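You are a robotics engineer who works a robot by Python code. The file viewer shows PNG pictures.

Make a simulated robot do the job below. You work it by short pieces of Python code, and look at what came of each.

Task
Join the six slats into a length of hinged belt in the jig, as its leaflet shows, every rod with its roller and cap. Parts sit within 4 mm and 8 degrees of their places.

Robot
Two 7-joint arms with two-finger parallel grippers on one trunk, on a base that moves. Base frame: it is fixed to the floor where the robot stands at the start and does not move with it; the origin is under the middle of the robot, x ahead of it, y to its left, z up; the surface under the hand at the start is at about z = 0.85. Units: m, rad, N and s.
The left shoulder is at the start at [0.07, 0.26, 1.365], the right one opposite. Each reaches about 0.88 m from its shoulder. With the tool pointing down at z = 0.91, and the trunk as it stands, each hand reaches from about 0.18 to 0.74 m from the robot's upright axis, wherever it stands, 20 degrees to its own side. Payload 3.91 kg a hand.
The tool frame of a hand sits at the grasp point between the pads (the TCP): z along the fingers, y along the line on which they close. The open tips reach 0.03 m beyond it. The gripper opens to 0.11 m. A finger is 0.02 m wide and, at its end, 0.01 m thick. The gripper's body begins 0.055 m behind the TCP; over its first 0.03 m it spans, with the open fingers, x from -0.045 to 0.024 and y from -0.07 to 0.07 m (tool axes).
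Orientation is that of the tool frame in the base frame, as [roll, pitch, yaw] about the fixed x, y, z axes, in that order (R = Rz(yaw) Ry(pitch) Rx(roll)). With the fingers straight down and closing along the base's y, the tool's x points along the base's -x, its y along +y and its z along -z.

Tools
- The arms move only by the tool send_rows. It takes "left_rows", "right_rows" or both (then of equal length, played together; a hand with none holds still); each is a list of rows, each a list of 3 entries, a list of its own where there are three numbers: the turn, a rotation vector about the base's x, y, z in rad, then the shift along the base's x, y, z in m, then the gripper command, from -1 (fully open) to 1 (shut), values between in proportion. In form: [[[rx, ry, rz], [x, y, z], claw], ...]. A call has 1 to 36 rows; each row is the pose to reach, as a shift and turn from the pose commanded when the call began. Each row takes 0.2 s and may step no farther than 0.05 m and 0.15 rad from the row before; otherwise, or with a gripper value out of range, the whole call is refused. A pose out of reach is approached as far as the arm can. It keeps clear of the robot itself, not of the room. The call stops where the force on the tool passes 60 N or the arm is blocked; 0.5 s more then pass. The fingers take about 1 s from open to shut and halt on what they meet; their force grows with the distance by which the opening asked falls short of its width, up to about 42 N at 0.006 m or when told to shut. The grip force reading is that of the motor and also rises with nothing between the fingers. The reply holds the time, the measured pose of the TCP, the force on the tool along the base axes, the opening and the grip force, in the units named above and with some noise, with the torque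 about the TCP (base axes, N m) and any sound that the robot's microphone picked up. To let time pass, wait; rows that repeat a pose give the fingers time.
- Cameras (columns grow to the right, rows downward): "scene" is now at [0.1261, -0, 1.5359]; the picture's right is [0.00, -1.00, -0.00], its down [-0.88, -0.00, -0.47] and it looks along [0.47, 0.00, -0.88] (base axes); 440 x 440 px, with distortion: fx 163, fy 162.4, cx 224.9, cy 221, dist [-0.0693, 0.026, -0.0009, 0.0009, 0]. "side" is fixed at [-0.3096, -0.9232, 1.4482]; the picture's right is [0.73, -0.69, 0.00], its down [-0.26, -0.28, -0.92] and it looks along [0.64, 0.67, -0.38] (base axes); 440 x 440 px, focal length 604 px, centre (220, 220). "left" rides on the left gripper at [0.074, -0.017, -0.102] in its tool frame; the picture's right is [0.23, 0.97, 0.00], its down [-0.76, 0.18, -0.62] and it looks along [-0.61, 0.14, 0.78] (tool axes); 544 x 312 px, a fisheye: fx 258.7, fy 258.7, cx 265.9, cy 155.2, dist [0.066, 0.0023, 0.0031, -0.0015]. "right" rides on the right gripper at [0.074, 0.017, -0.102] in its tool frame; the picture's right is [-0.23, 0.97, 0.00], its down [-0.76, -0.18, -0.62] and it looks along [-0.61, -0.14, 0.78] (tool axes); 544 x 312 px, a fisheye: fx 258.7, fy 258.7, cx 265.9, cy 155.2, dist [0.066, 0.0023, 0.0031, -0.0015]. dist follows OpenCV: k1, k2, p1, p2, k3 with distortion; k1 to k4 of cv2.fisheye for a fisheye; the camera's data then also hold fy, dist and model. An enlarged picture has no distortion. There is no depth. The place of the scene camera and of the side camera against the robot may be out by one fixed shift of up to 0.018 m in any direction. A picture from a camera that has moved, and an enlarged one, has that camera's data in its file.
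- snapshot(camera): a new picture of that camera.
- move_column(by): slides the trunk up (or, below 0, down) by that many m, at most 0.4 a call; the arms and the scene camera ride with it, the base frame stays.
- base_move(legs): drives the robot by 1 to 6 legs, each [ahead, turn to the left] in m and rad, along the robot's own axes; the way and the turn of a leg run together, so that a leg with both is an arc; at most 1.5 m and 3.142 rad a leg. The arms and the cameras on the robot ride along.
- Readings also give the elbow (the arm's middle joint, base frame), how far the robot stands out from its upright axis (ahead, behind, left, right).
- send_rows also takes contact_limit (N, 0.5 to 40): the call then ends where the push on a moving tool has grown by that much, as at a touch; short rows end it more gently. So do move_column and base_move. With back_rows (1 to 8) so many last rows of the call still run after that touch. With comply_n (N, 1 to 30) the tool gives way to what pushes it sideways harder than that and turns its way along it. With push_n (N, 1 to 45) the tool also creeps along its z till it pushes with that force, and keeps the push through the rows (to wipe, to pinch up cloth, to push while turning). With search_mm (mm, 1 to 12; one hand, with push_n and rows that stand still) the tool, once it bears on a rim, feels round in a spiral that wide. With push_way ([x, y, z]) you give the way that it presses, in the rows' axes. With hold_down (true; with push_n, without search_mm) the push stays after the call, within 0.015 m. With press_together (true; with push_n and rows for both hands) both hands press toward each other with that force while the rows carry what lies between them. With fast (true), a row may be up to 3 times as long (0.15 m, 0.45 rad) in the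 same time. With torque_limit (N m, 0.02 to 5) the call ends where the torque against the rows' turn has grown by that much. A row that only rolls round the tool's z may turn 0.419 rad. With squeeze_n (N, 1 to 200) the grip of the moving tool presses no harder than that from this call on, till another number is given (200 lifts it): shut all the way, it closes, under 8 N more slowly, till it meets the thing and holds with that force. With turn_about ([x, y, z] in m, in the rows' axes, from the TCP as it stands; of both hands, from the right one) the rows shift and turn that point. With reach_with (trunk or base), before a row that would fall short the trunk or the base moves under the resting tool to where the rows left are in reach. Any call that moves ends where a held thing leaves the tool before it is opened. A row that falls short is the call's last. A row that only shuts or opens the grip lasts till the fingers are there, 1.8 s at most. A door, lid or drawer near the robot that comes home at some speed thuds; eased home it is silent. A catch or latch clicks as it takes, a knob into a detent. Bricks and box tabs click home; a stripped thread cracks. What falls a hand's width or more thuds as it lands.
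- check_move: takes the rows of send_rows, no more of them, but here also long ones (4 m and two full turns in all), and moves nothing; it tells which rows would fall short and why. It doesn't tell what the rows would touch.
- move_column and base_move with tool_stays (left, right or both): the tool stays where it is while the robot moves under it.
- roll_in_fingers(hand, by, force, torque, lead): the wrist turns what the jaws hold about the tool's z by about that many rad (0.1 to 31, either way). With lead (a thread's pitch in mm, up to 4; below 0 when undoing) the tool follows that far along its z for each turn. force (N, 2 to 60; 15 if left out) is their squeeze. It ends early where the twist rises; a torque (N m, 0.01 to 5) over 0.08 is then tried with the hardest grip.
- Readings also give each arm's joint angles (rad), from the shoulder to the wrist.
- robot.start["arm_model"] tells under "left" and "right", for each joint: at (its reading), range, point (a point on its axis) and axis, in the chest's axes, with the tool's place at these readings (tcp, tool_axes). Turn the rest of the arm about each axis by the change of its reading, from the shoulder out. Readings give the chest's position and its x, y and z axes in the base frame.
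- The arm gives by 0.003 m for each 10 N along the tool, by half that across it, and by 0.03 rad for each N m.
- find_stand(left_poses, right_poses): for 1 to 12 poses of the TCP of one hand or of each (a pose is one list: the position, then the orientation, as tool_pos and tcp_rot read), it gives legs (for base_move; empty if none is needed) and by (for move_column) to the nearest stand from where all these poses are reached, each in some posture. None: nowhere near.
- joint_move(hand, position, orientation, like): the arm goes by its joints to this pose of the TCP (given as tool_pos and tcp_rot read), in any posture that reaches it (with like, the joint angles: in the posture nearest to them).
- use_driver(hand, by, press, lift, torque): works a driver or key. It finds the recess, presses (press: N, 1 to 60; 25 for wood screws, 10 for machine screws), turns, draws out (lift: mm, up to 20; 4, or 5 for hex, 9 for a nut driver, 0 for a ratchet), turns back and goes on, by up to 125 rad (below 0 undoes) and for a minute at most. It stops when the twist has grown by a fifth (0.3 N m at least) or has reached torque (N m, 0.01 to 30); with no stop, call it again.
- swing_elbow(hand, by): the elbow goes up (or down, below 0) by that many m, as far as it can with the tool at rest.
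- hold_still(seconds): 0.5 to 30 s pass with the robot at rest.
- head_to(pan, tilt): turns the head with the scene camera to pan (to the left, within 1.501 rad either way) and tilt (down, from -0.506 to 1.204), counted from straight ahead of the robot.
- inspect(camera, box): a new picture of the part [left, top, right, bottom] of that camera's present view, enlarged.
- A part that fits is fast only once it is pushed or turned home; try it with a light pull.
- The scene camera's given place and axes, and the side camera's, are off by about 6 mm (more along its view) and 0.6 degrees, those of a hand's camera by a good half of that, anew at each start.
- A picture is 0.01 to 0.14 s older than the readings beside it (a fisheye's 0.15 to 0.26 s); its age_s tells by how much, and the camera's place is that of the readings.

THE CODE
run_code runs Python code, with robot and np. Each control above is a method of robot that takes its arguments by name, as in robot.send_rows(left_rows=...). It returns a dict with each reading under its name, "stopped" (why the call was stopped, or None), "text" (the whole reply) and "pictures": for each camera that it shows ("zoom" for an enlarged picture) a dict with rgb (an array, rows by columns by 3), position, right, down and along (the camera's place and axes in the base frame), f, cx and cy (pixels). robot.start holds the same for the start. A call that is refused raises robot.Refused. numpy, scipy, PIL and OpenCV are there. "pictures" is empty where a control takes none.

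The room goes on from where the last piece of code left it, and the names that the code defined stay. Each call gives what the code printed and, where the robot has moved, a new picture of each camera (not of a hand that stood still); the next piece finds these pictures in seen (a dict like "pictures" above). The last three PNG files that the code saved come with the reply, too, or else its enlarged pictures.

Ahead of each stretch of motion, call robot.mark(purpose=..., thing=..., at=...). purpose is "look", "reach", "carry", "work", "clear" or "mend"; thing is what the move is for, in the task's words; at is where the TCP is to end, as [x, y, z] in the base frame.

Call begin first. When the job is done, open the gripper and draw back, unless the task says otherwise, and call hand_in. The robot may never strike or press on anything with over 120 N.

Request:
begin()

```text
The code runs in /workdir/runs/start0.
clock: 0.0
left_tool_pos: [0.6088, 0.1728, 1.1486]
left_tcp_rot: [3.141, -0.003, -3.141]
left_contact_force: [0.6, -0.6, 0.0]
left_wrist_torque: [-0.02, 0.03, -0.01]
left_grip_width: 0.11
left_finger_force: 0.0
left_joint angles: [1.772, 0.279, -1.803, 1.274, -1.459, 0.237, 2.557]
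left_elbow: [0.4352, 0.335, 1.4324]
right_tool_pos: [0.5261, -0.2863, 1.1754]
right_tcp_rot: [3.141, 0.0, 3.14]
right_contact_force: [0.1, 0.3, 0.7]
right_wrist_torque: [0.02, -0.01, -0.03]
right_grip_width: 0.1099
right_finger_force: 0.1
right_joint angles: [1.897, 0.66, -1.833, 1.784, -1.459, 0.237, 2.676]
right_elbow: [0.371, -0.4668, 1.4601]
trunk travel left (down, up): [-0.875, 0.065]
robot x, y, heading: [0.0023, 0.001, -0.001]
stands out: [0.662, 0.284, 0.413, 0.543]
chest position: [0.0012, 0.0007, 1.3652]
chest axes: [[1.0, 0.0, -0.0002], [0.0, 1.0, 0.0001], [0.0002, -0.0001, 1.0]]
head pan, tilt: [0.002, 1.079]
at 0 s; pictures: scene, right, left, side
```

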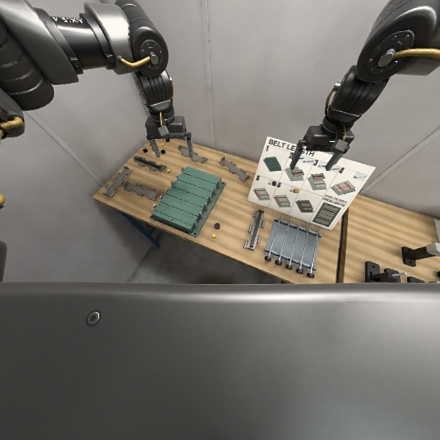

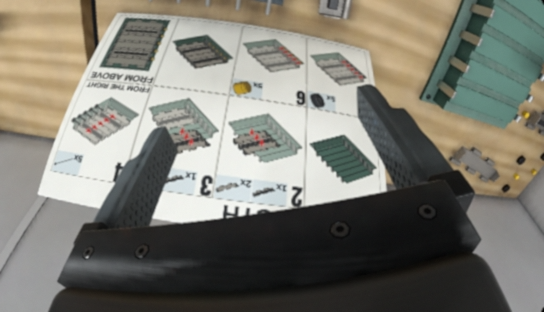

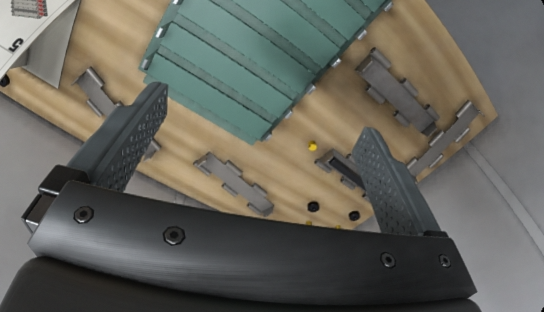

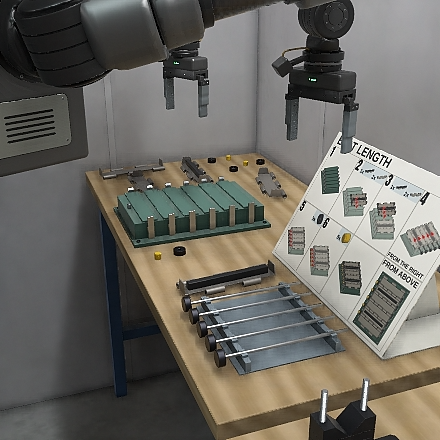

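```python
from PIL import Image
print(robot.start.keys())
for k,v in robot.start['pictures'].items():
    print(k,{a:(b if a!='rgb' else b.shape) for a,b in v.items()})
def sv(r,name,scale=1):
    im=Image.fromarray(r['pictures']['zoom']['rgb']) if 'pictures' in r else Image.fromarray(r['rgb'])
    if scale!=1: im=im.resize((int(im.width*scale),int(im.height*scale)),Image.LANCZOS)
    im.save(name)
r=robot.inspect(camera='scene',box=[245,130,380,235]); sv(r,'a.png'); print(r['text'])
print({a:(b if a!='rgb' else b.shape) for a,b in r['pictures']['zoom'].items()})
r=robot.inspect(camera='side',box=[270,130,440,360]); sv(r,'b.png')
r=robot.inspect(camera='right',box=[30,0,400,230]); sv(r,'c.png')
```

```text
dict_keys(['stopped', 'text', 'clock', 'left_tool_pos', 'left_tcp_rot', 'left_contact_force', 'left_wrist_torque', 'left_grip_width', 'left_finger_force', 'left_joint angles', 'left_elbow', 'right_tool_pos', 'right_tcp_rot', 'right_contact_force', 'right_wrist_torque', 'right_grip_width', 'right_finger_force', 'right_joint angles', 'right_elbow', 'trunk travel left (down, up)', 'robot x, y, heading', 'stands out', 'chest position', 'chest axes', 'head pan, tilt', 'pictures', 'arm_model'])
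scene {'position': array([ 0.1261, -0.    ,  1.5359]), 'right': array([ 1.7e-03, -1.0e+00, -1.0e-04]), 'down': array([-0.8815, -0.0015, -0.4722]), 'along': array([ 0.4722,  0.0009, -0.8815]), 'f': 163.0, 'cx': 224.9, 'cy': 221.0, 'fy': 162.4, 'dist': array([-0.0693,  0.026 , -0.0009,  0.0009,  0.    ]), 'model': 'radial', 'age_s': 0.1, 'rgb': (440, 440, 3)}
right {'position': array([ 0.4523, -0.2705,  1.2782]), 'right': array([2.285e-01, 9.736e-01, 7.000e-04]), 'down': array([ 0.7611, -0.1791,  0.6234]), 'along': array([ 0.6071, -0.1419, -0.7819]), 'f': 258.7, 'cx': 265.9, 'cy': 155.2, 'fy': 258.7, 'dist': array([ 0.066 ,  0.0023,  0.0031, -0.0015]), 'model': 'fisheye', 'age_s': 0.173, 'rgb': (312, 544, 3)}
left {'position': array([0.5333, 0.1554, 1.2516]), 'right': array([-2.272e-01,  9.738e-01,  3.000e-04]), 'down': array([0.7629, 0.1779, 0.6216]), 'along': array([ 0.6052,  0.1415, -0.7834]), 'f': 258.7, 'cx': 265.9, 'cy': 155.2, 'fy': 258.7, 'dist': array([ 0.066 ,  0.0023,  0.0031, -0.0015]), 'model': 'fisheye', 'age_s': 0.248, 'rgb': (312, 544, 3)}
side {'position': array([-0.3096, -0.9232,  1.4482]), 'right': array([ 0.7267, -0.687 ,  0.    ]), 'down': array([-0.262 , -0.2771, -0.9244]), 'along': array([ 0.6351,  0.6718, -0.3814]), 'f': 604.4, 'cx': 220.0, 'cy': 220.0, 'age_s': 0.122, 'rgb': (440, 440, 3)}
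3.10 times; it has an f, cx and cy of its own
{'position': array([ 0.1261, -0.    ,  1.5359]), 'right': array([ 1.7e-03, -1.0e+00, -1.0e-04]), 'down': array([-0.8815, -0.0015, -0.4722]), 'along': array([ 0.4722,  0.0009, -0.8815]), 'f': 505.8, 'cx': -62.6, 'cy': 344.7, 'age_s': 0.1, 'rgb': (440, 440, 3)}
at 0 s; pictures: a.png, b.png, c.png
```

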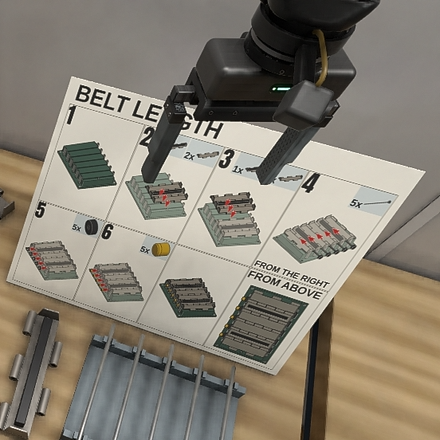

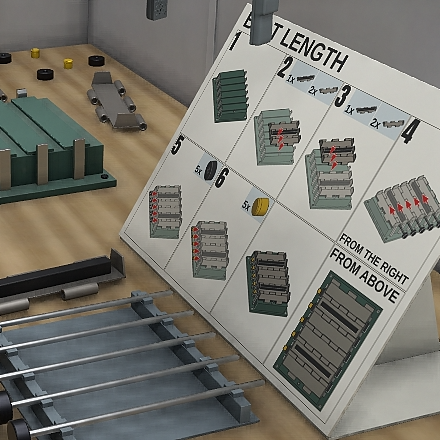

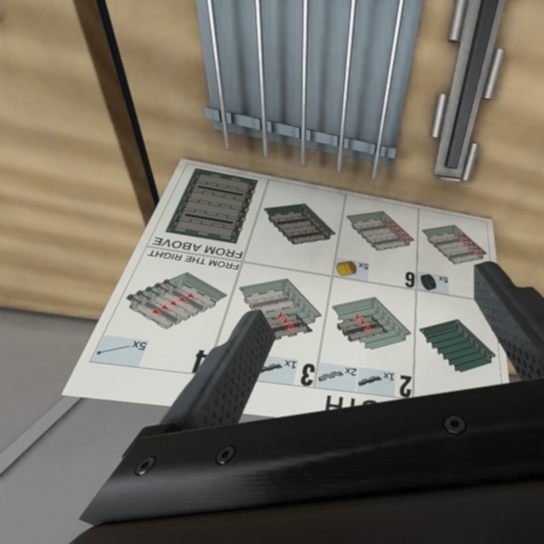

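```python
def zoom(cam,box,name=None,scale=2,rot=0):
    r=robot.inspect(camera=cam,box=list(box)); p=r['pictures']['zoom']
    if name:
        im=Image.fromarray(p['rgb'])
        if rot: im=im.rotate(rot,expand=True)
        im=im.resize((int(im.width*scale),int(im.height*scale)),Image.LANCZOS); im.save(name)
    return p
zoom('right',[215,95,305,200],'a.png',rot=180)
zoom('right',[140,95,235,200],'b.png',rot=180)
zoom('right',[90,10,180,90],'c.png',rot=180)
```

```text
at 0 s; pictures: a.png, b.png, c.png
```

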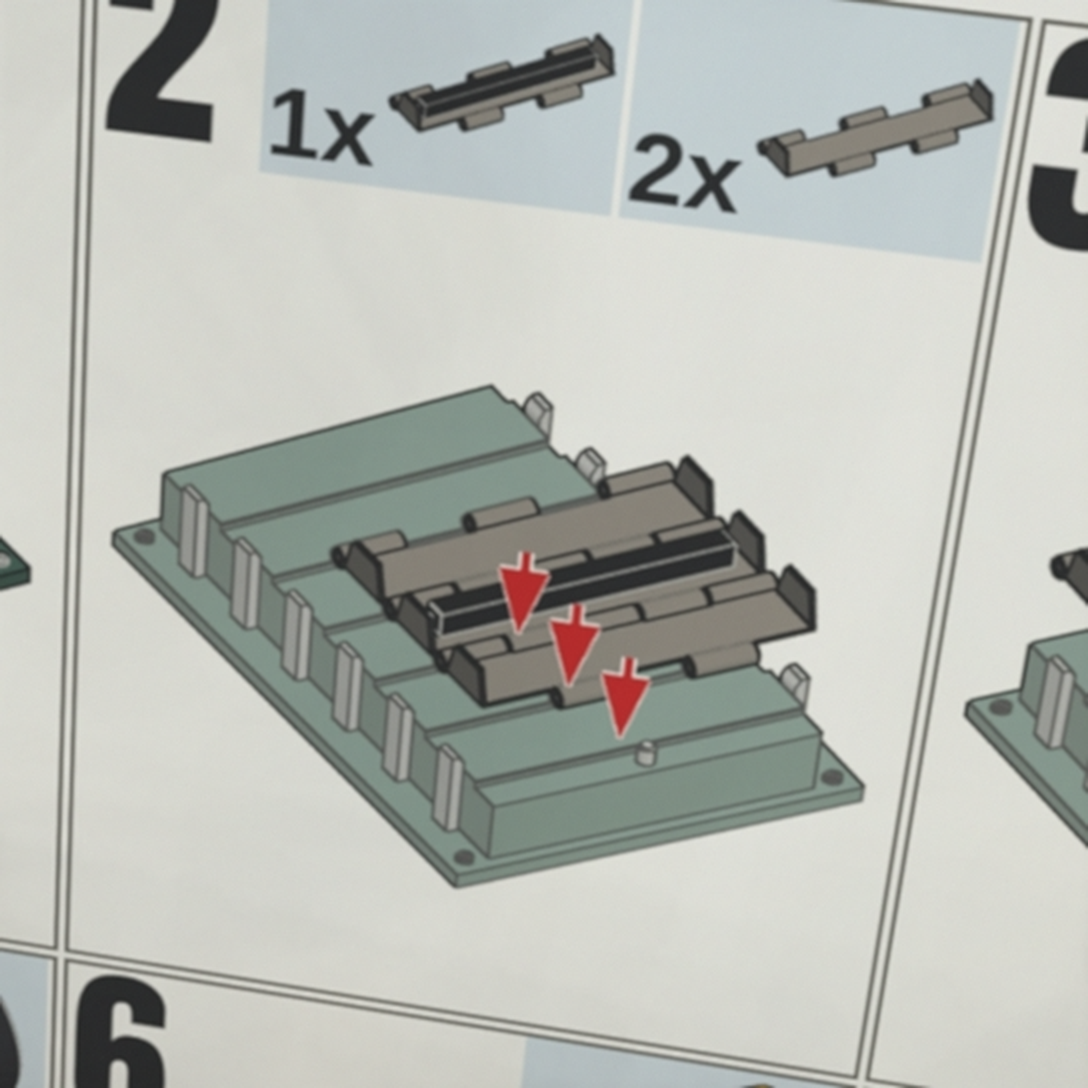

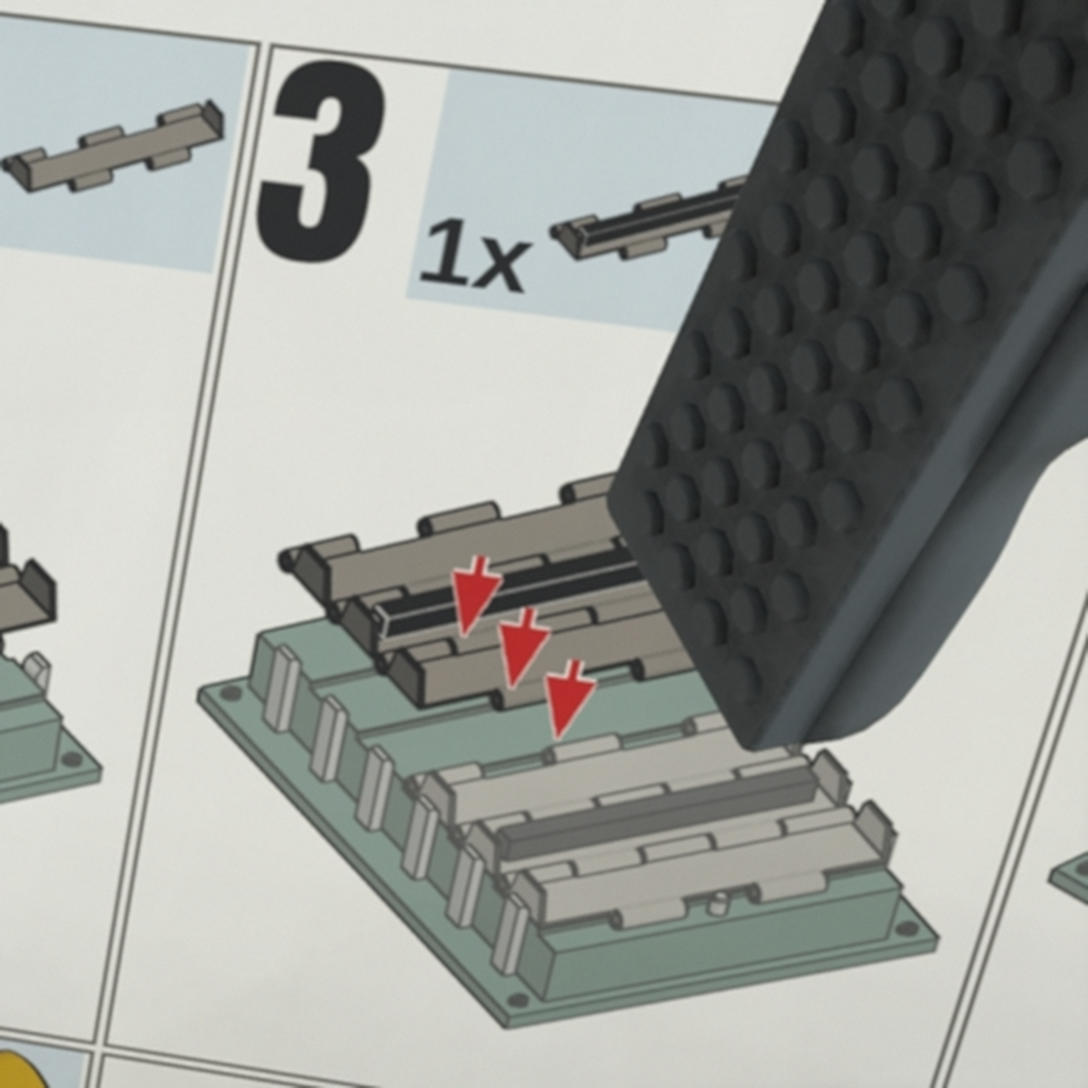

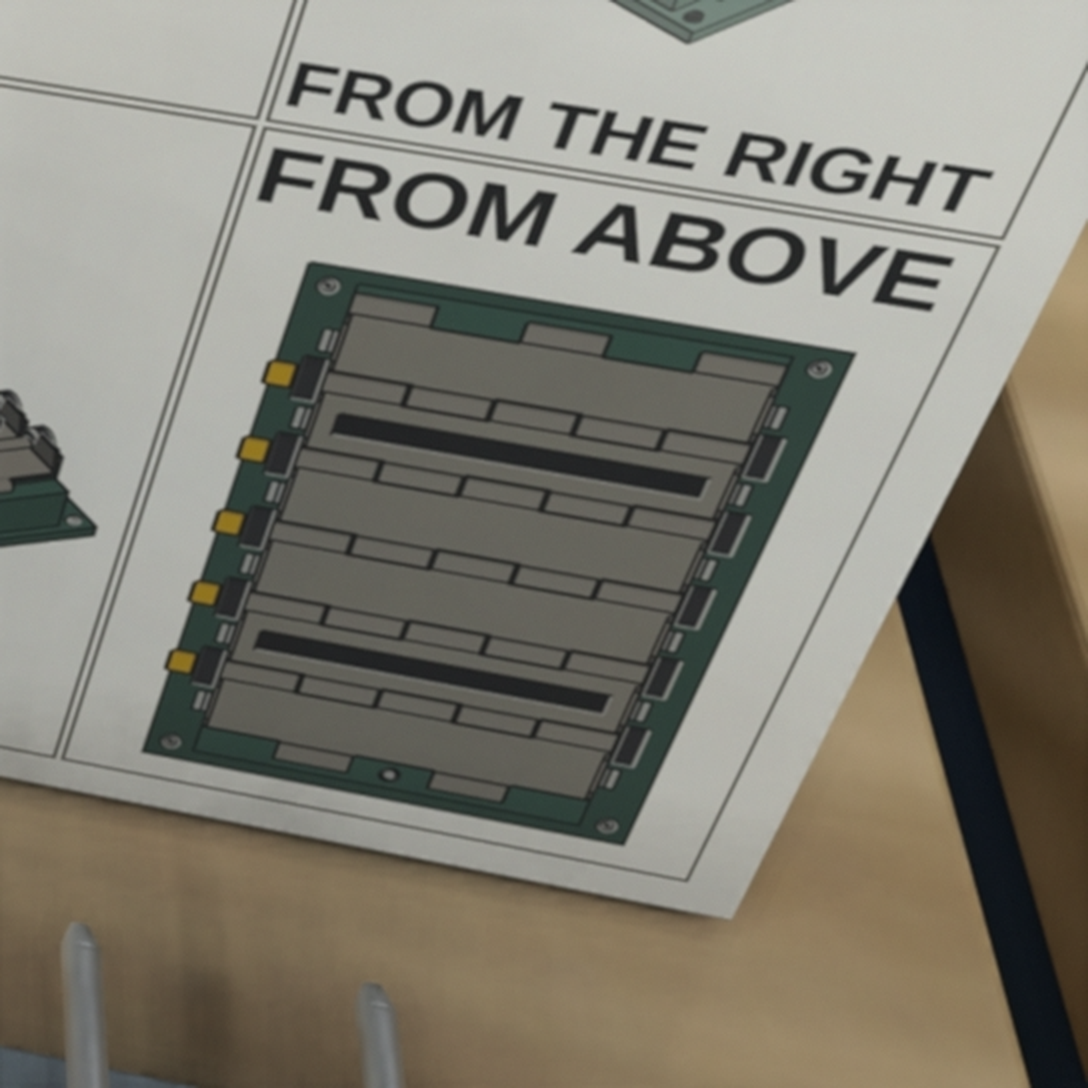

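```python
zoom('right',[50,80,150,180],'a.png',rot=180)
zoom('right',[300,40,380,120],'b.png',rot=180)
zoom('right',[225,25,315,105],'c.png',rot=180)
```

```text
at 0 s; pictures: a.png, b.png, c.png
```

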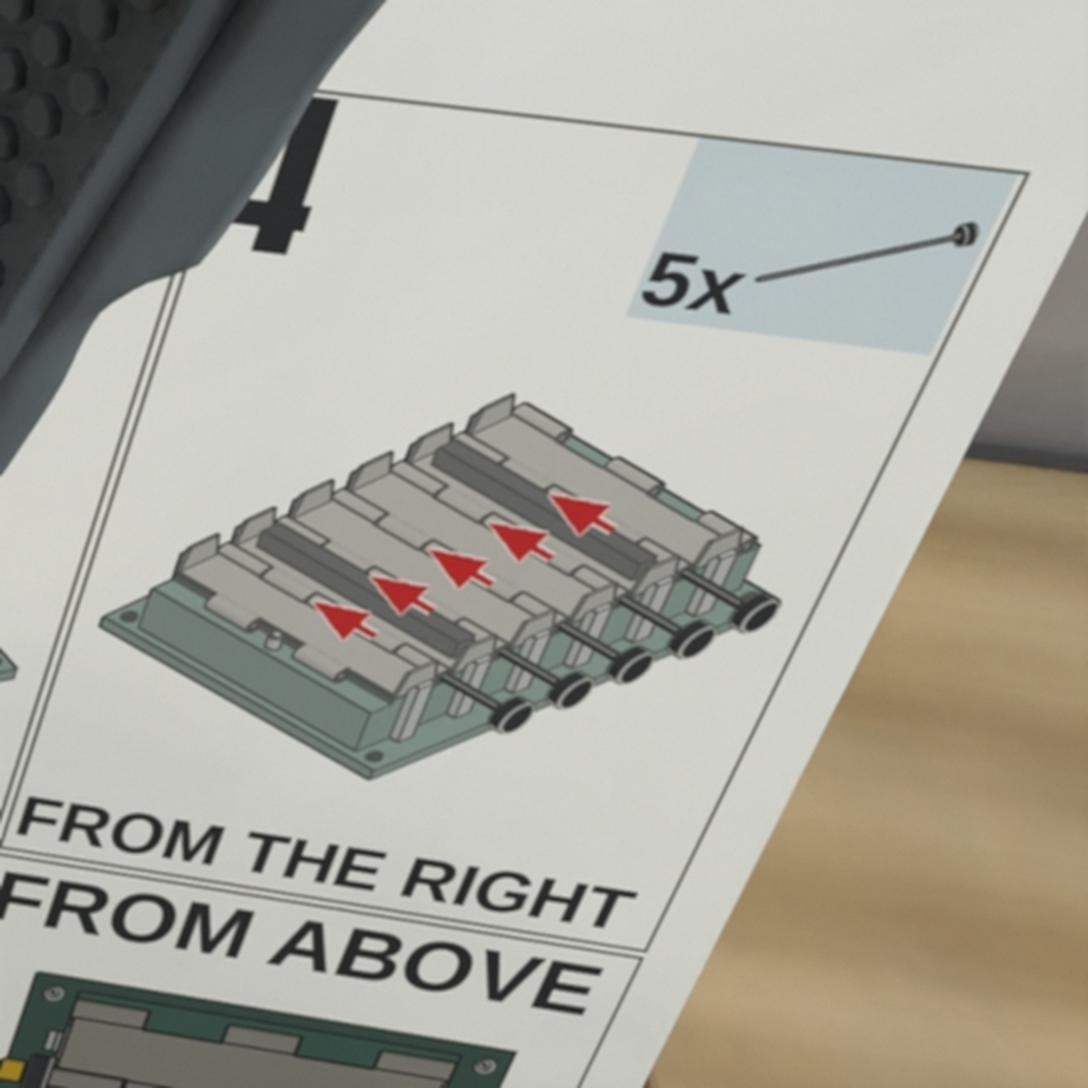

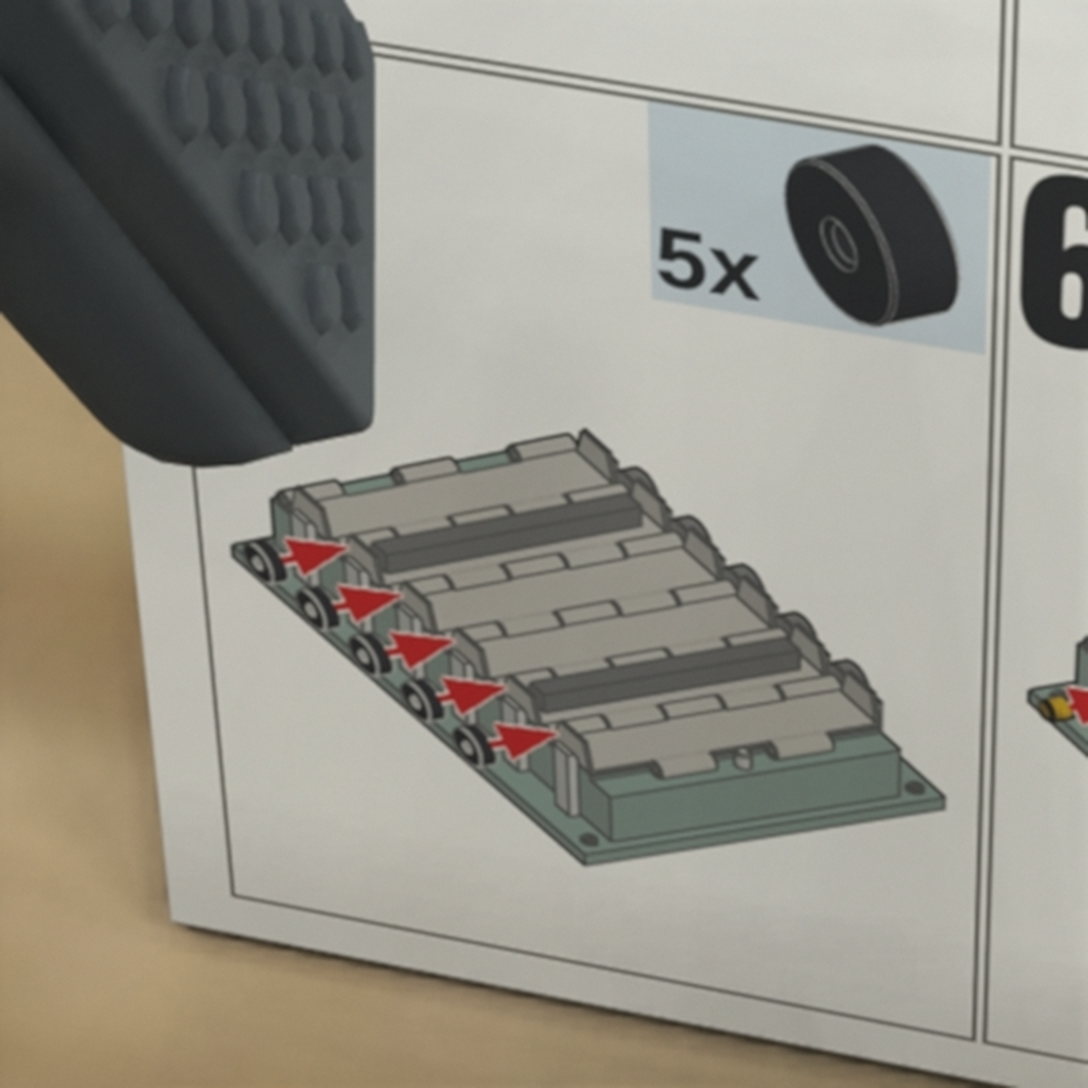

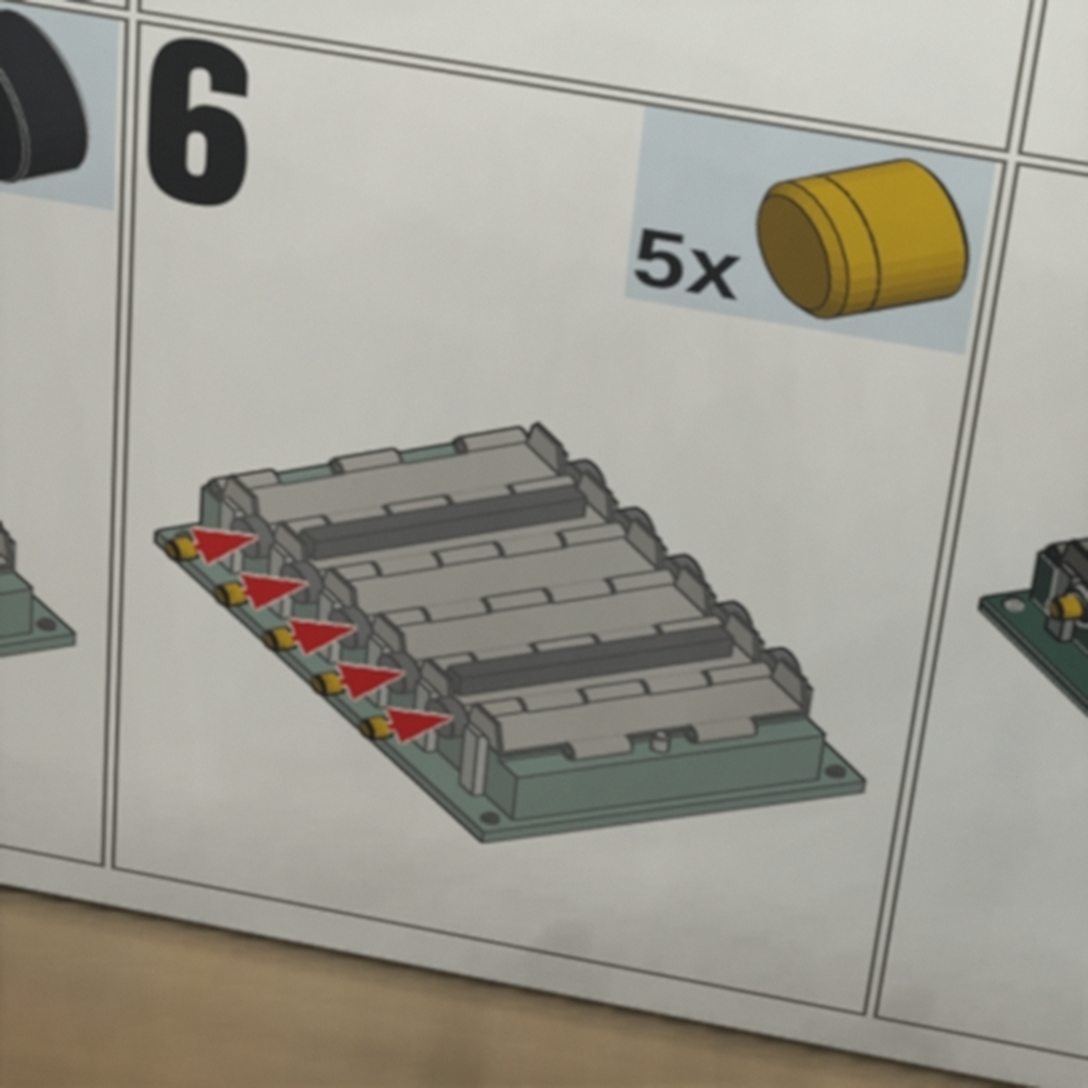

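```python
zoom('right',[160,15,245,95],'a.png',rot=180)
zoom('right',[300,115,385,195],'b.png',rot=180)
zoom('side',[170,250,350,400],'c.png')
```

```text
at 0 s; pictures: a.png, b.png, c.png
```

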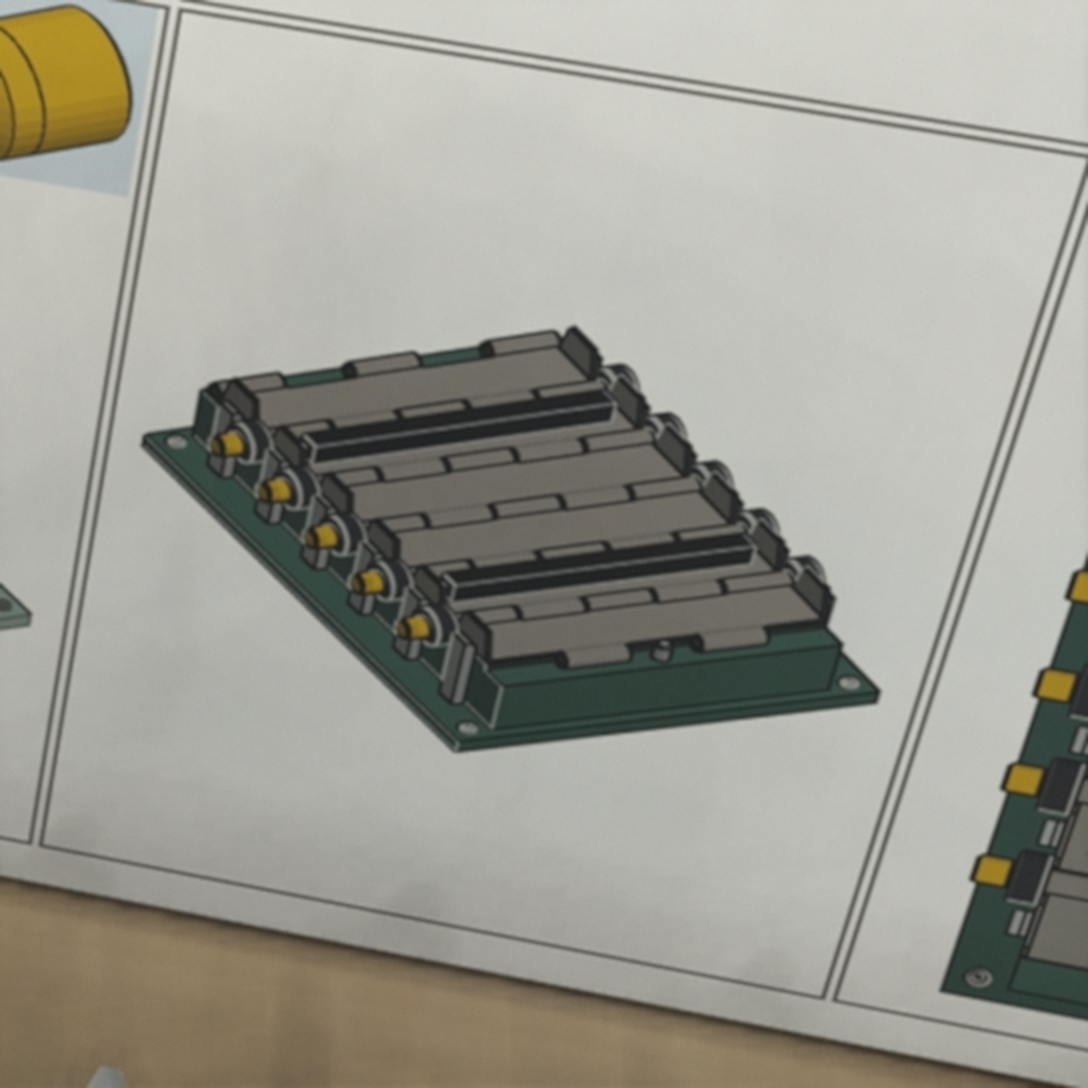

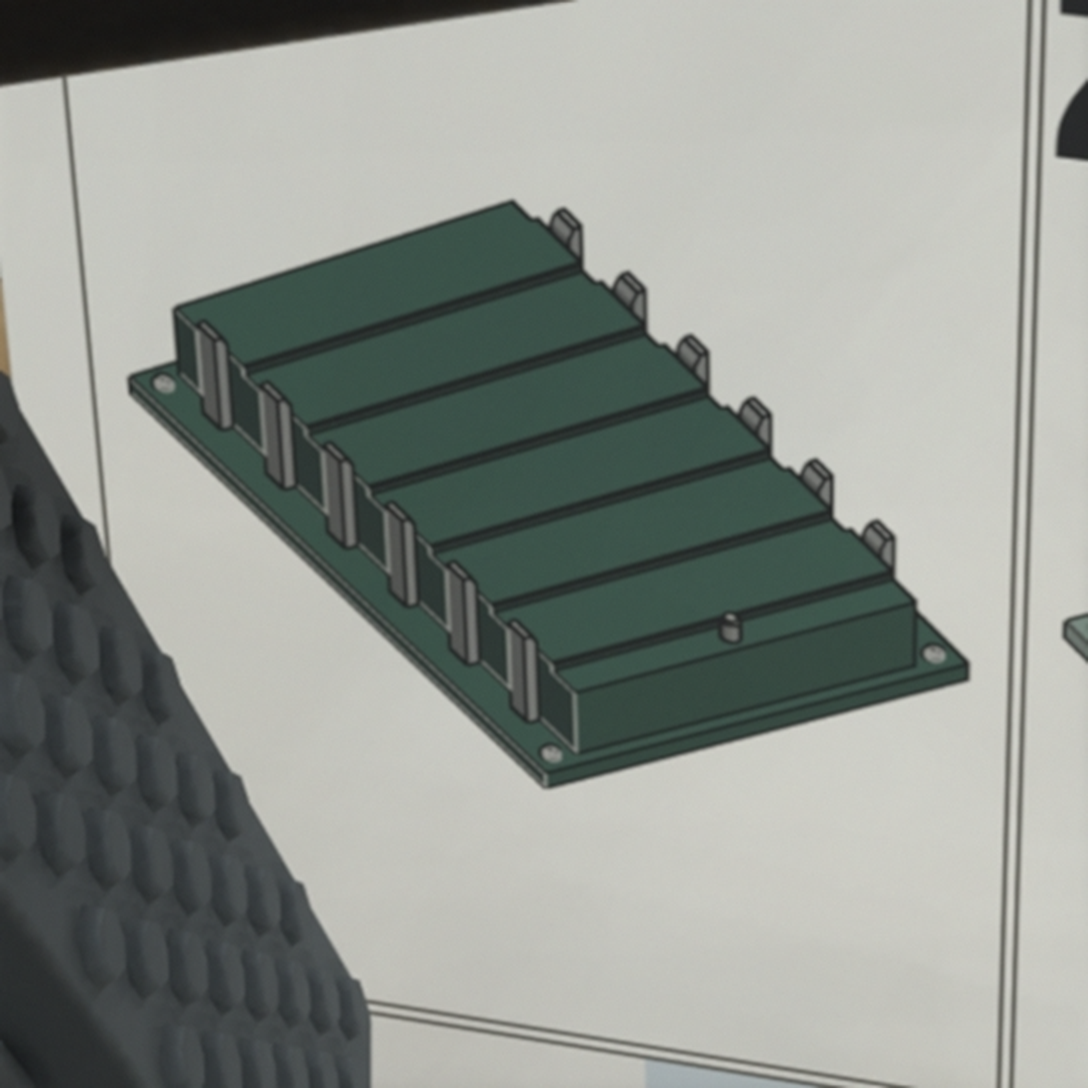

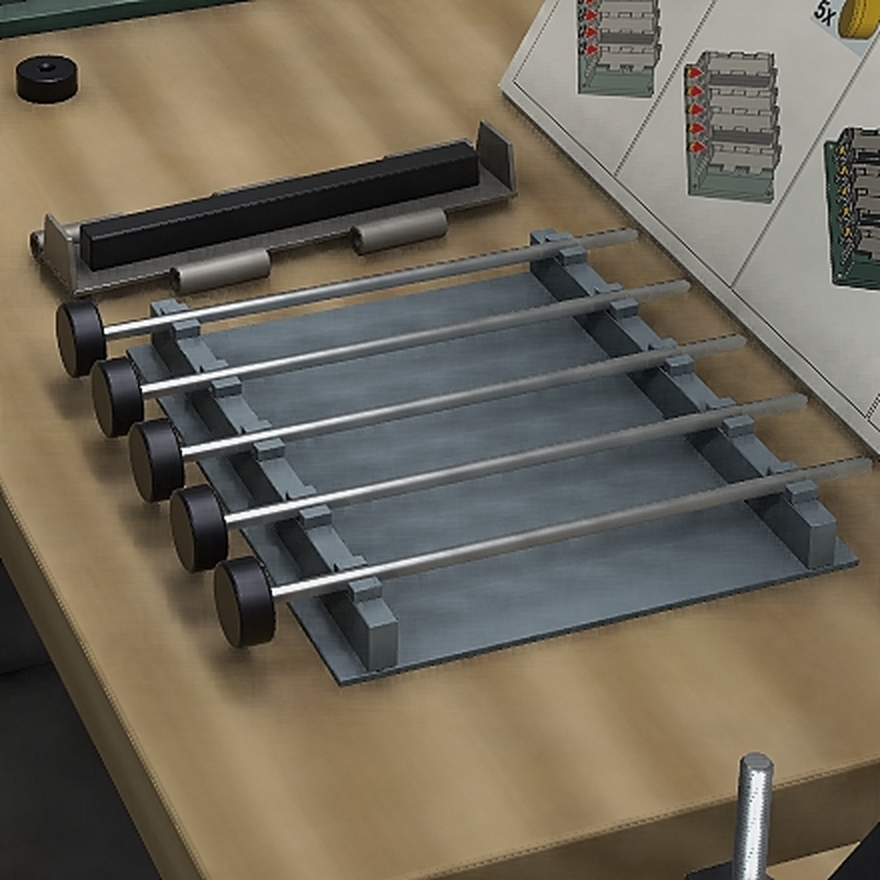

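```python
zoom('scene',[85,125,265,260],'a.png',scale=2.5)
zoom('side',[85,140,295,270],'b.png',scale=2.5)
zoom('scene',[200,185,340,300],'c.png',scale=2.5)
```

```text
at 0 s; pictures: a.png, b.png, c.png
```

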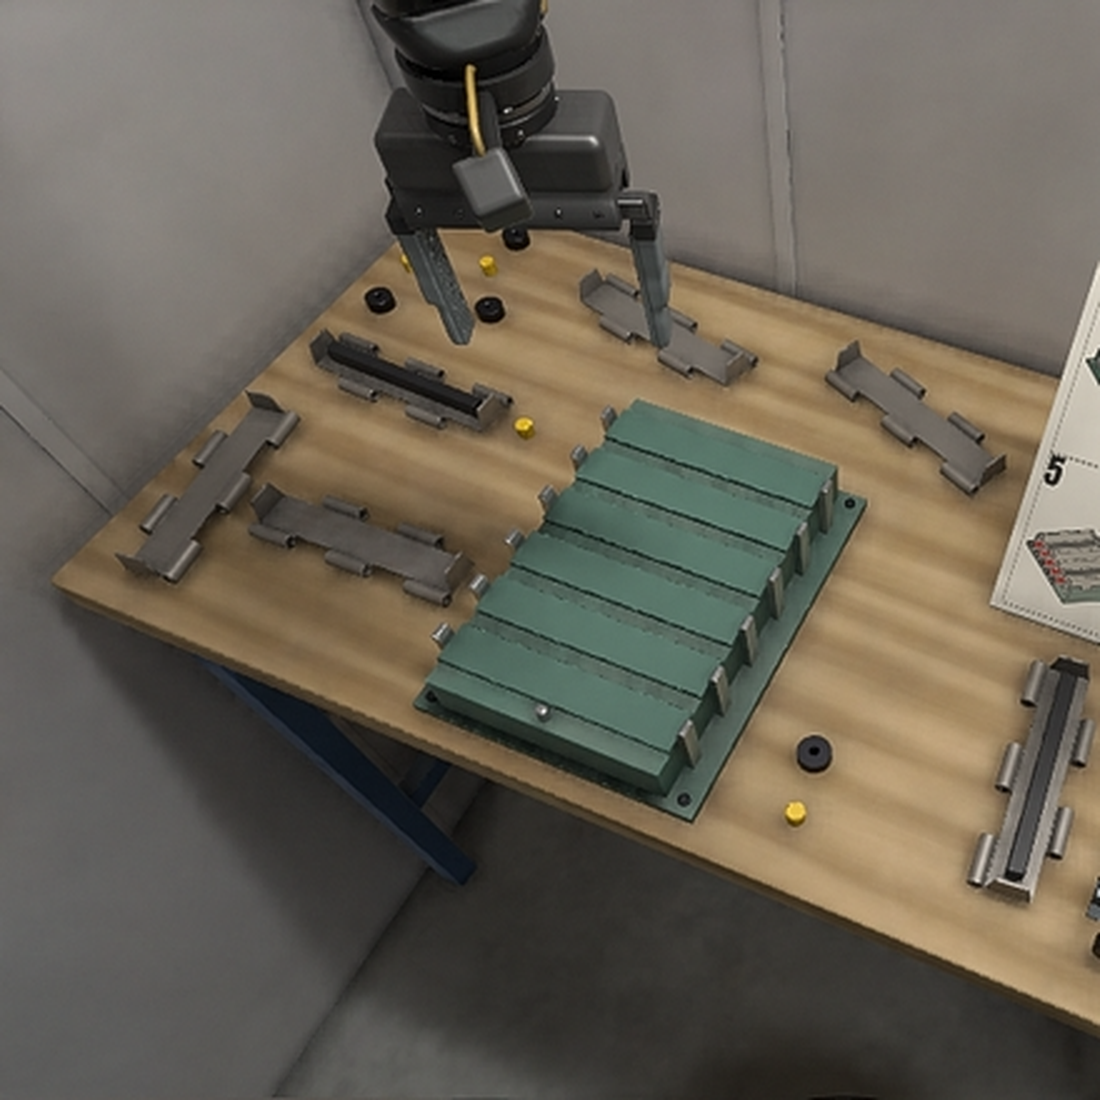

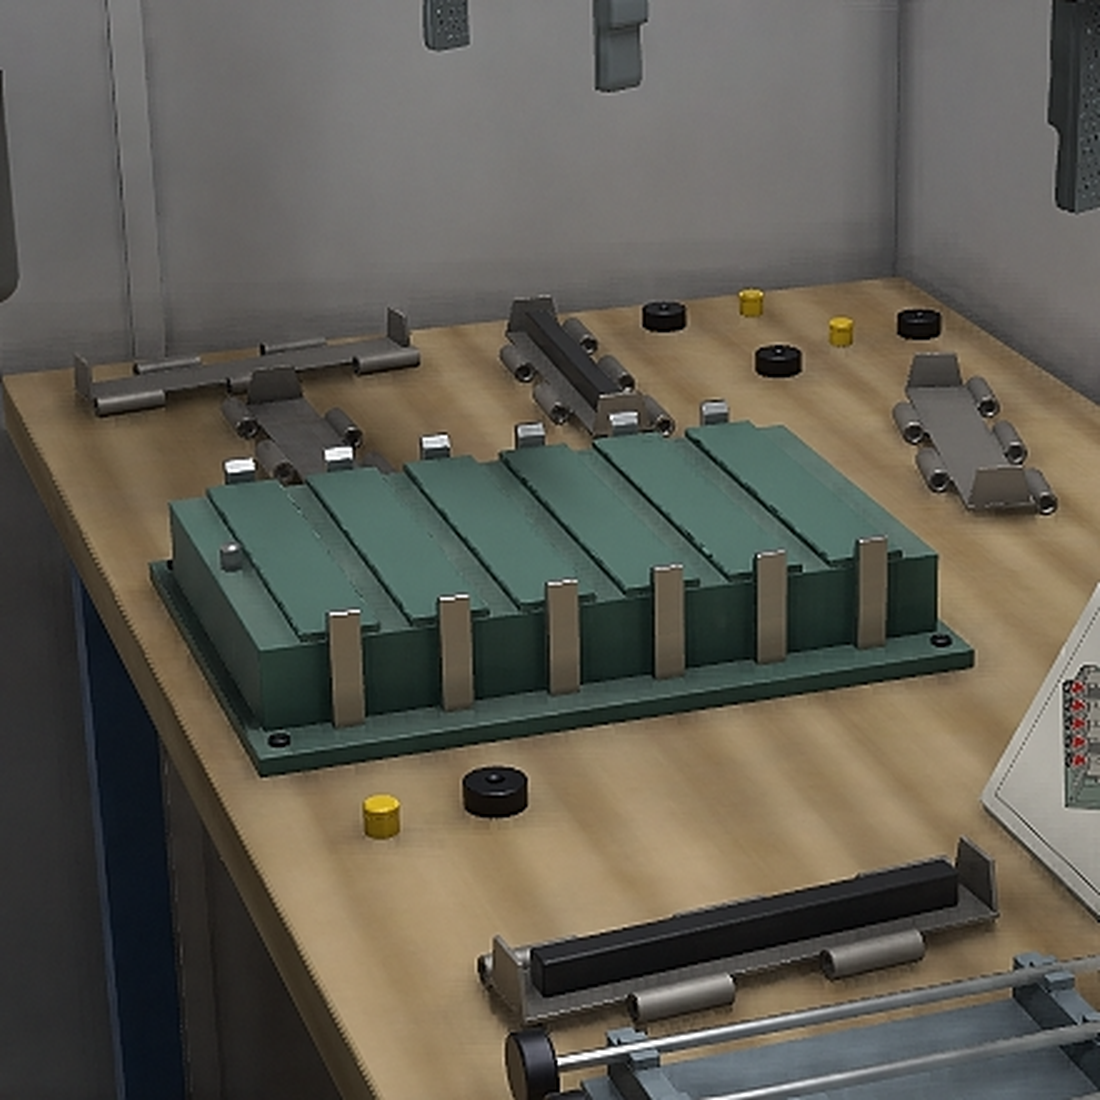

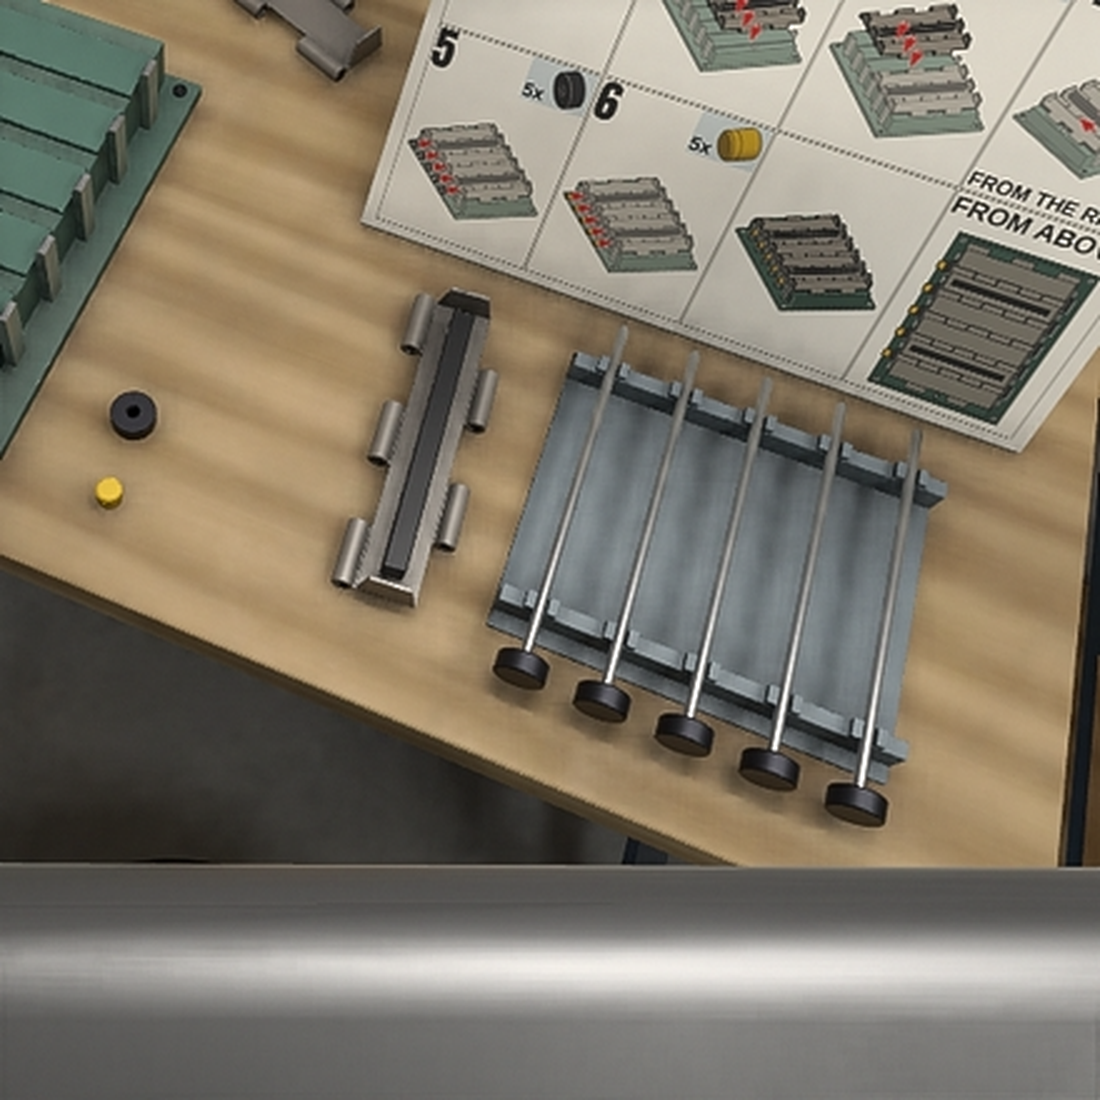

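```python
zoom('left',[130,0,400,160],'a.png',scale=2)
zoom('left',[270,20,510,240],'b.png',scale=2)
zoom('side',[115,180,185,250],'c.png',scale=2.5)
```

```text
at 0 s; pictures: a.png, b.png, c.png
```

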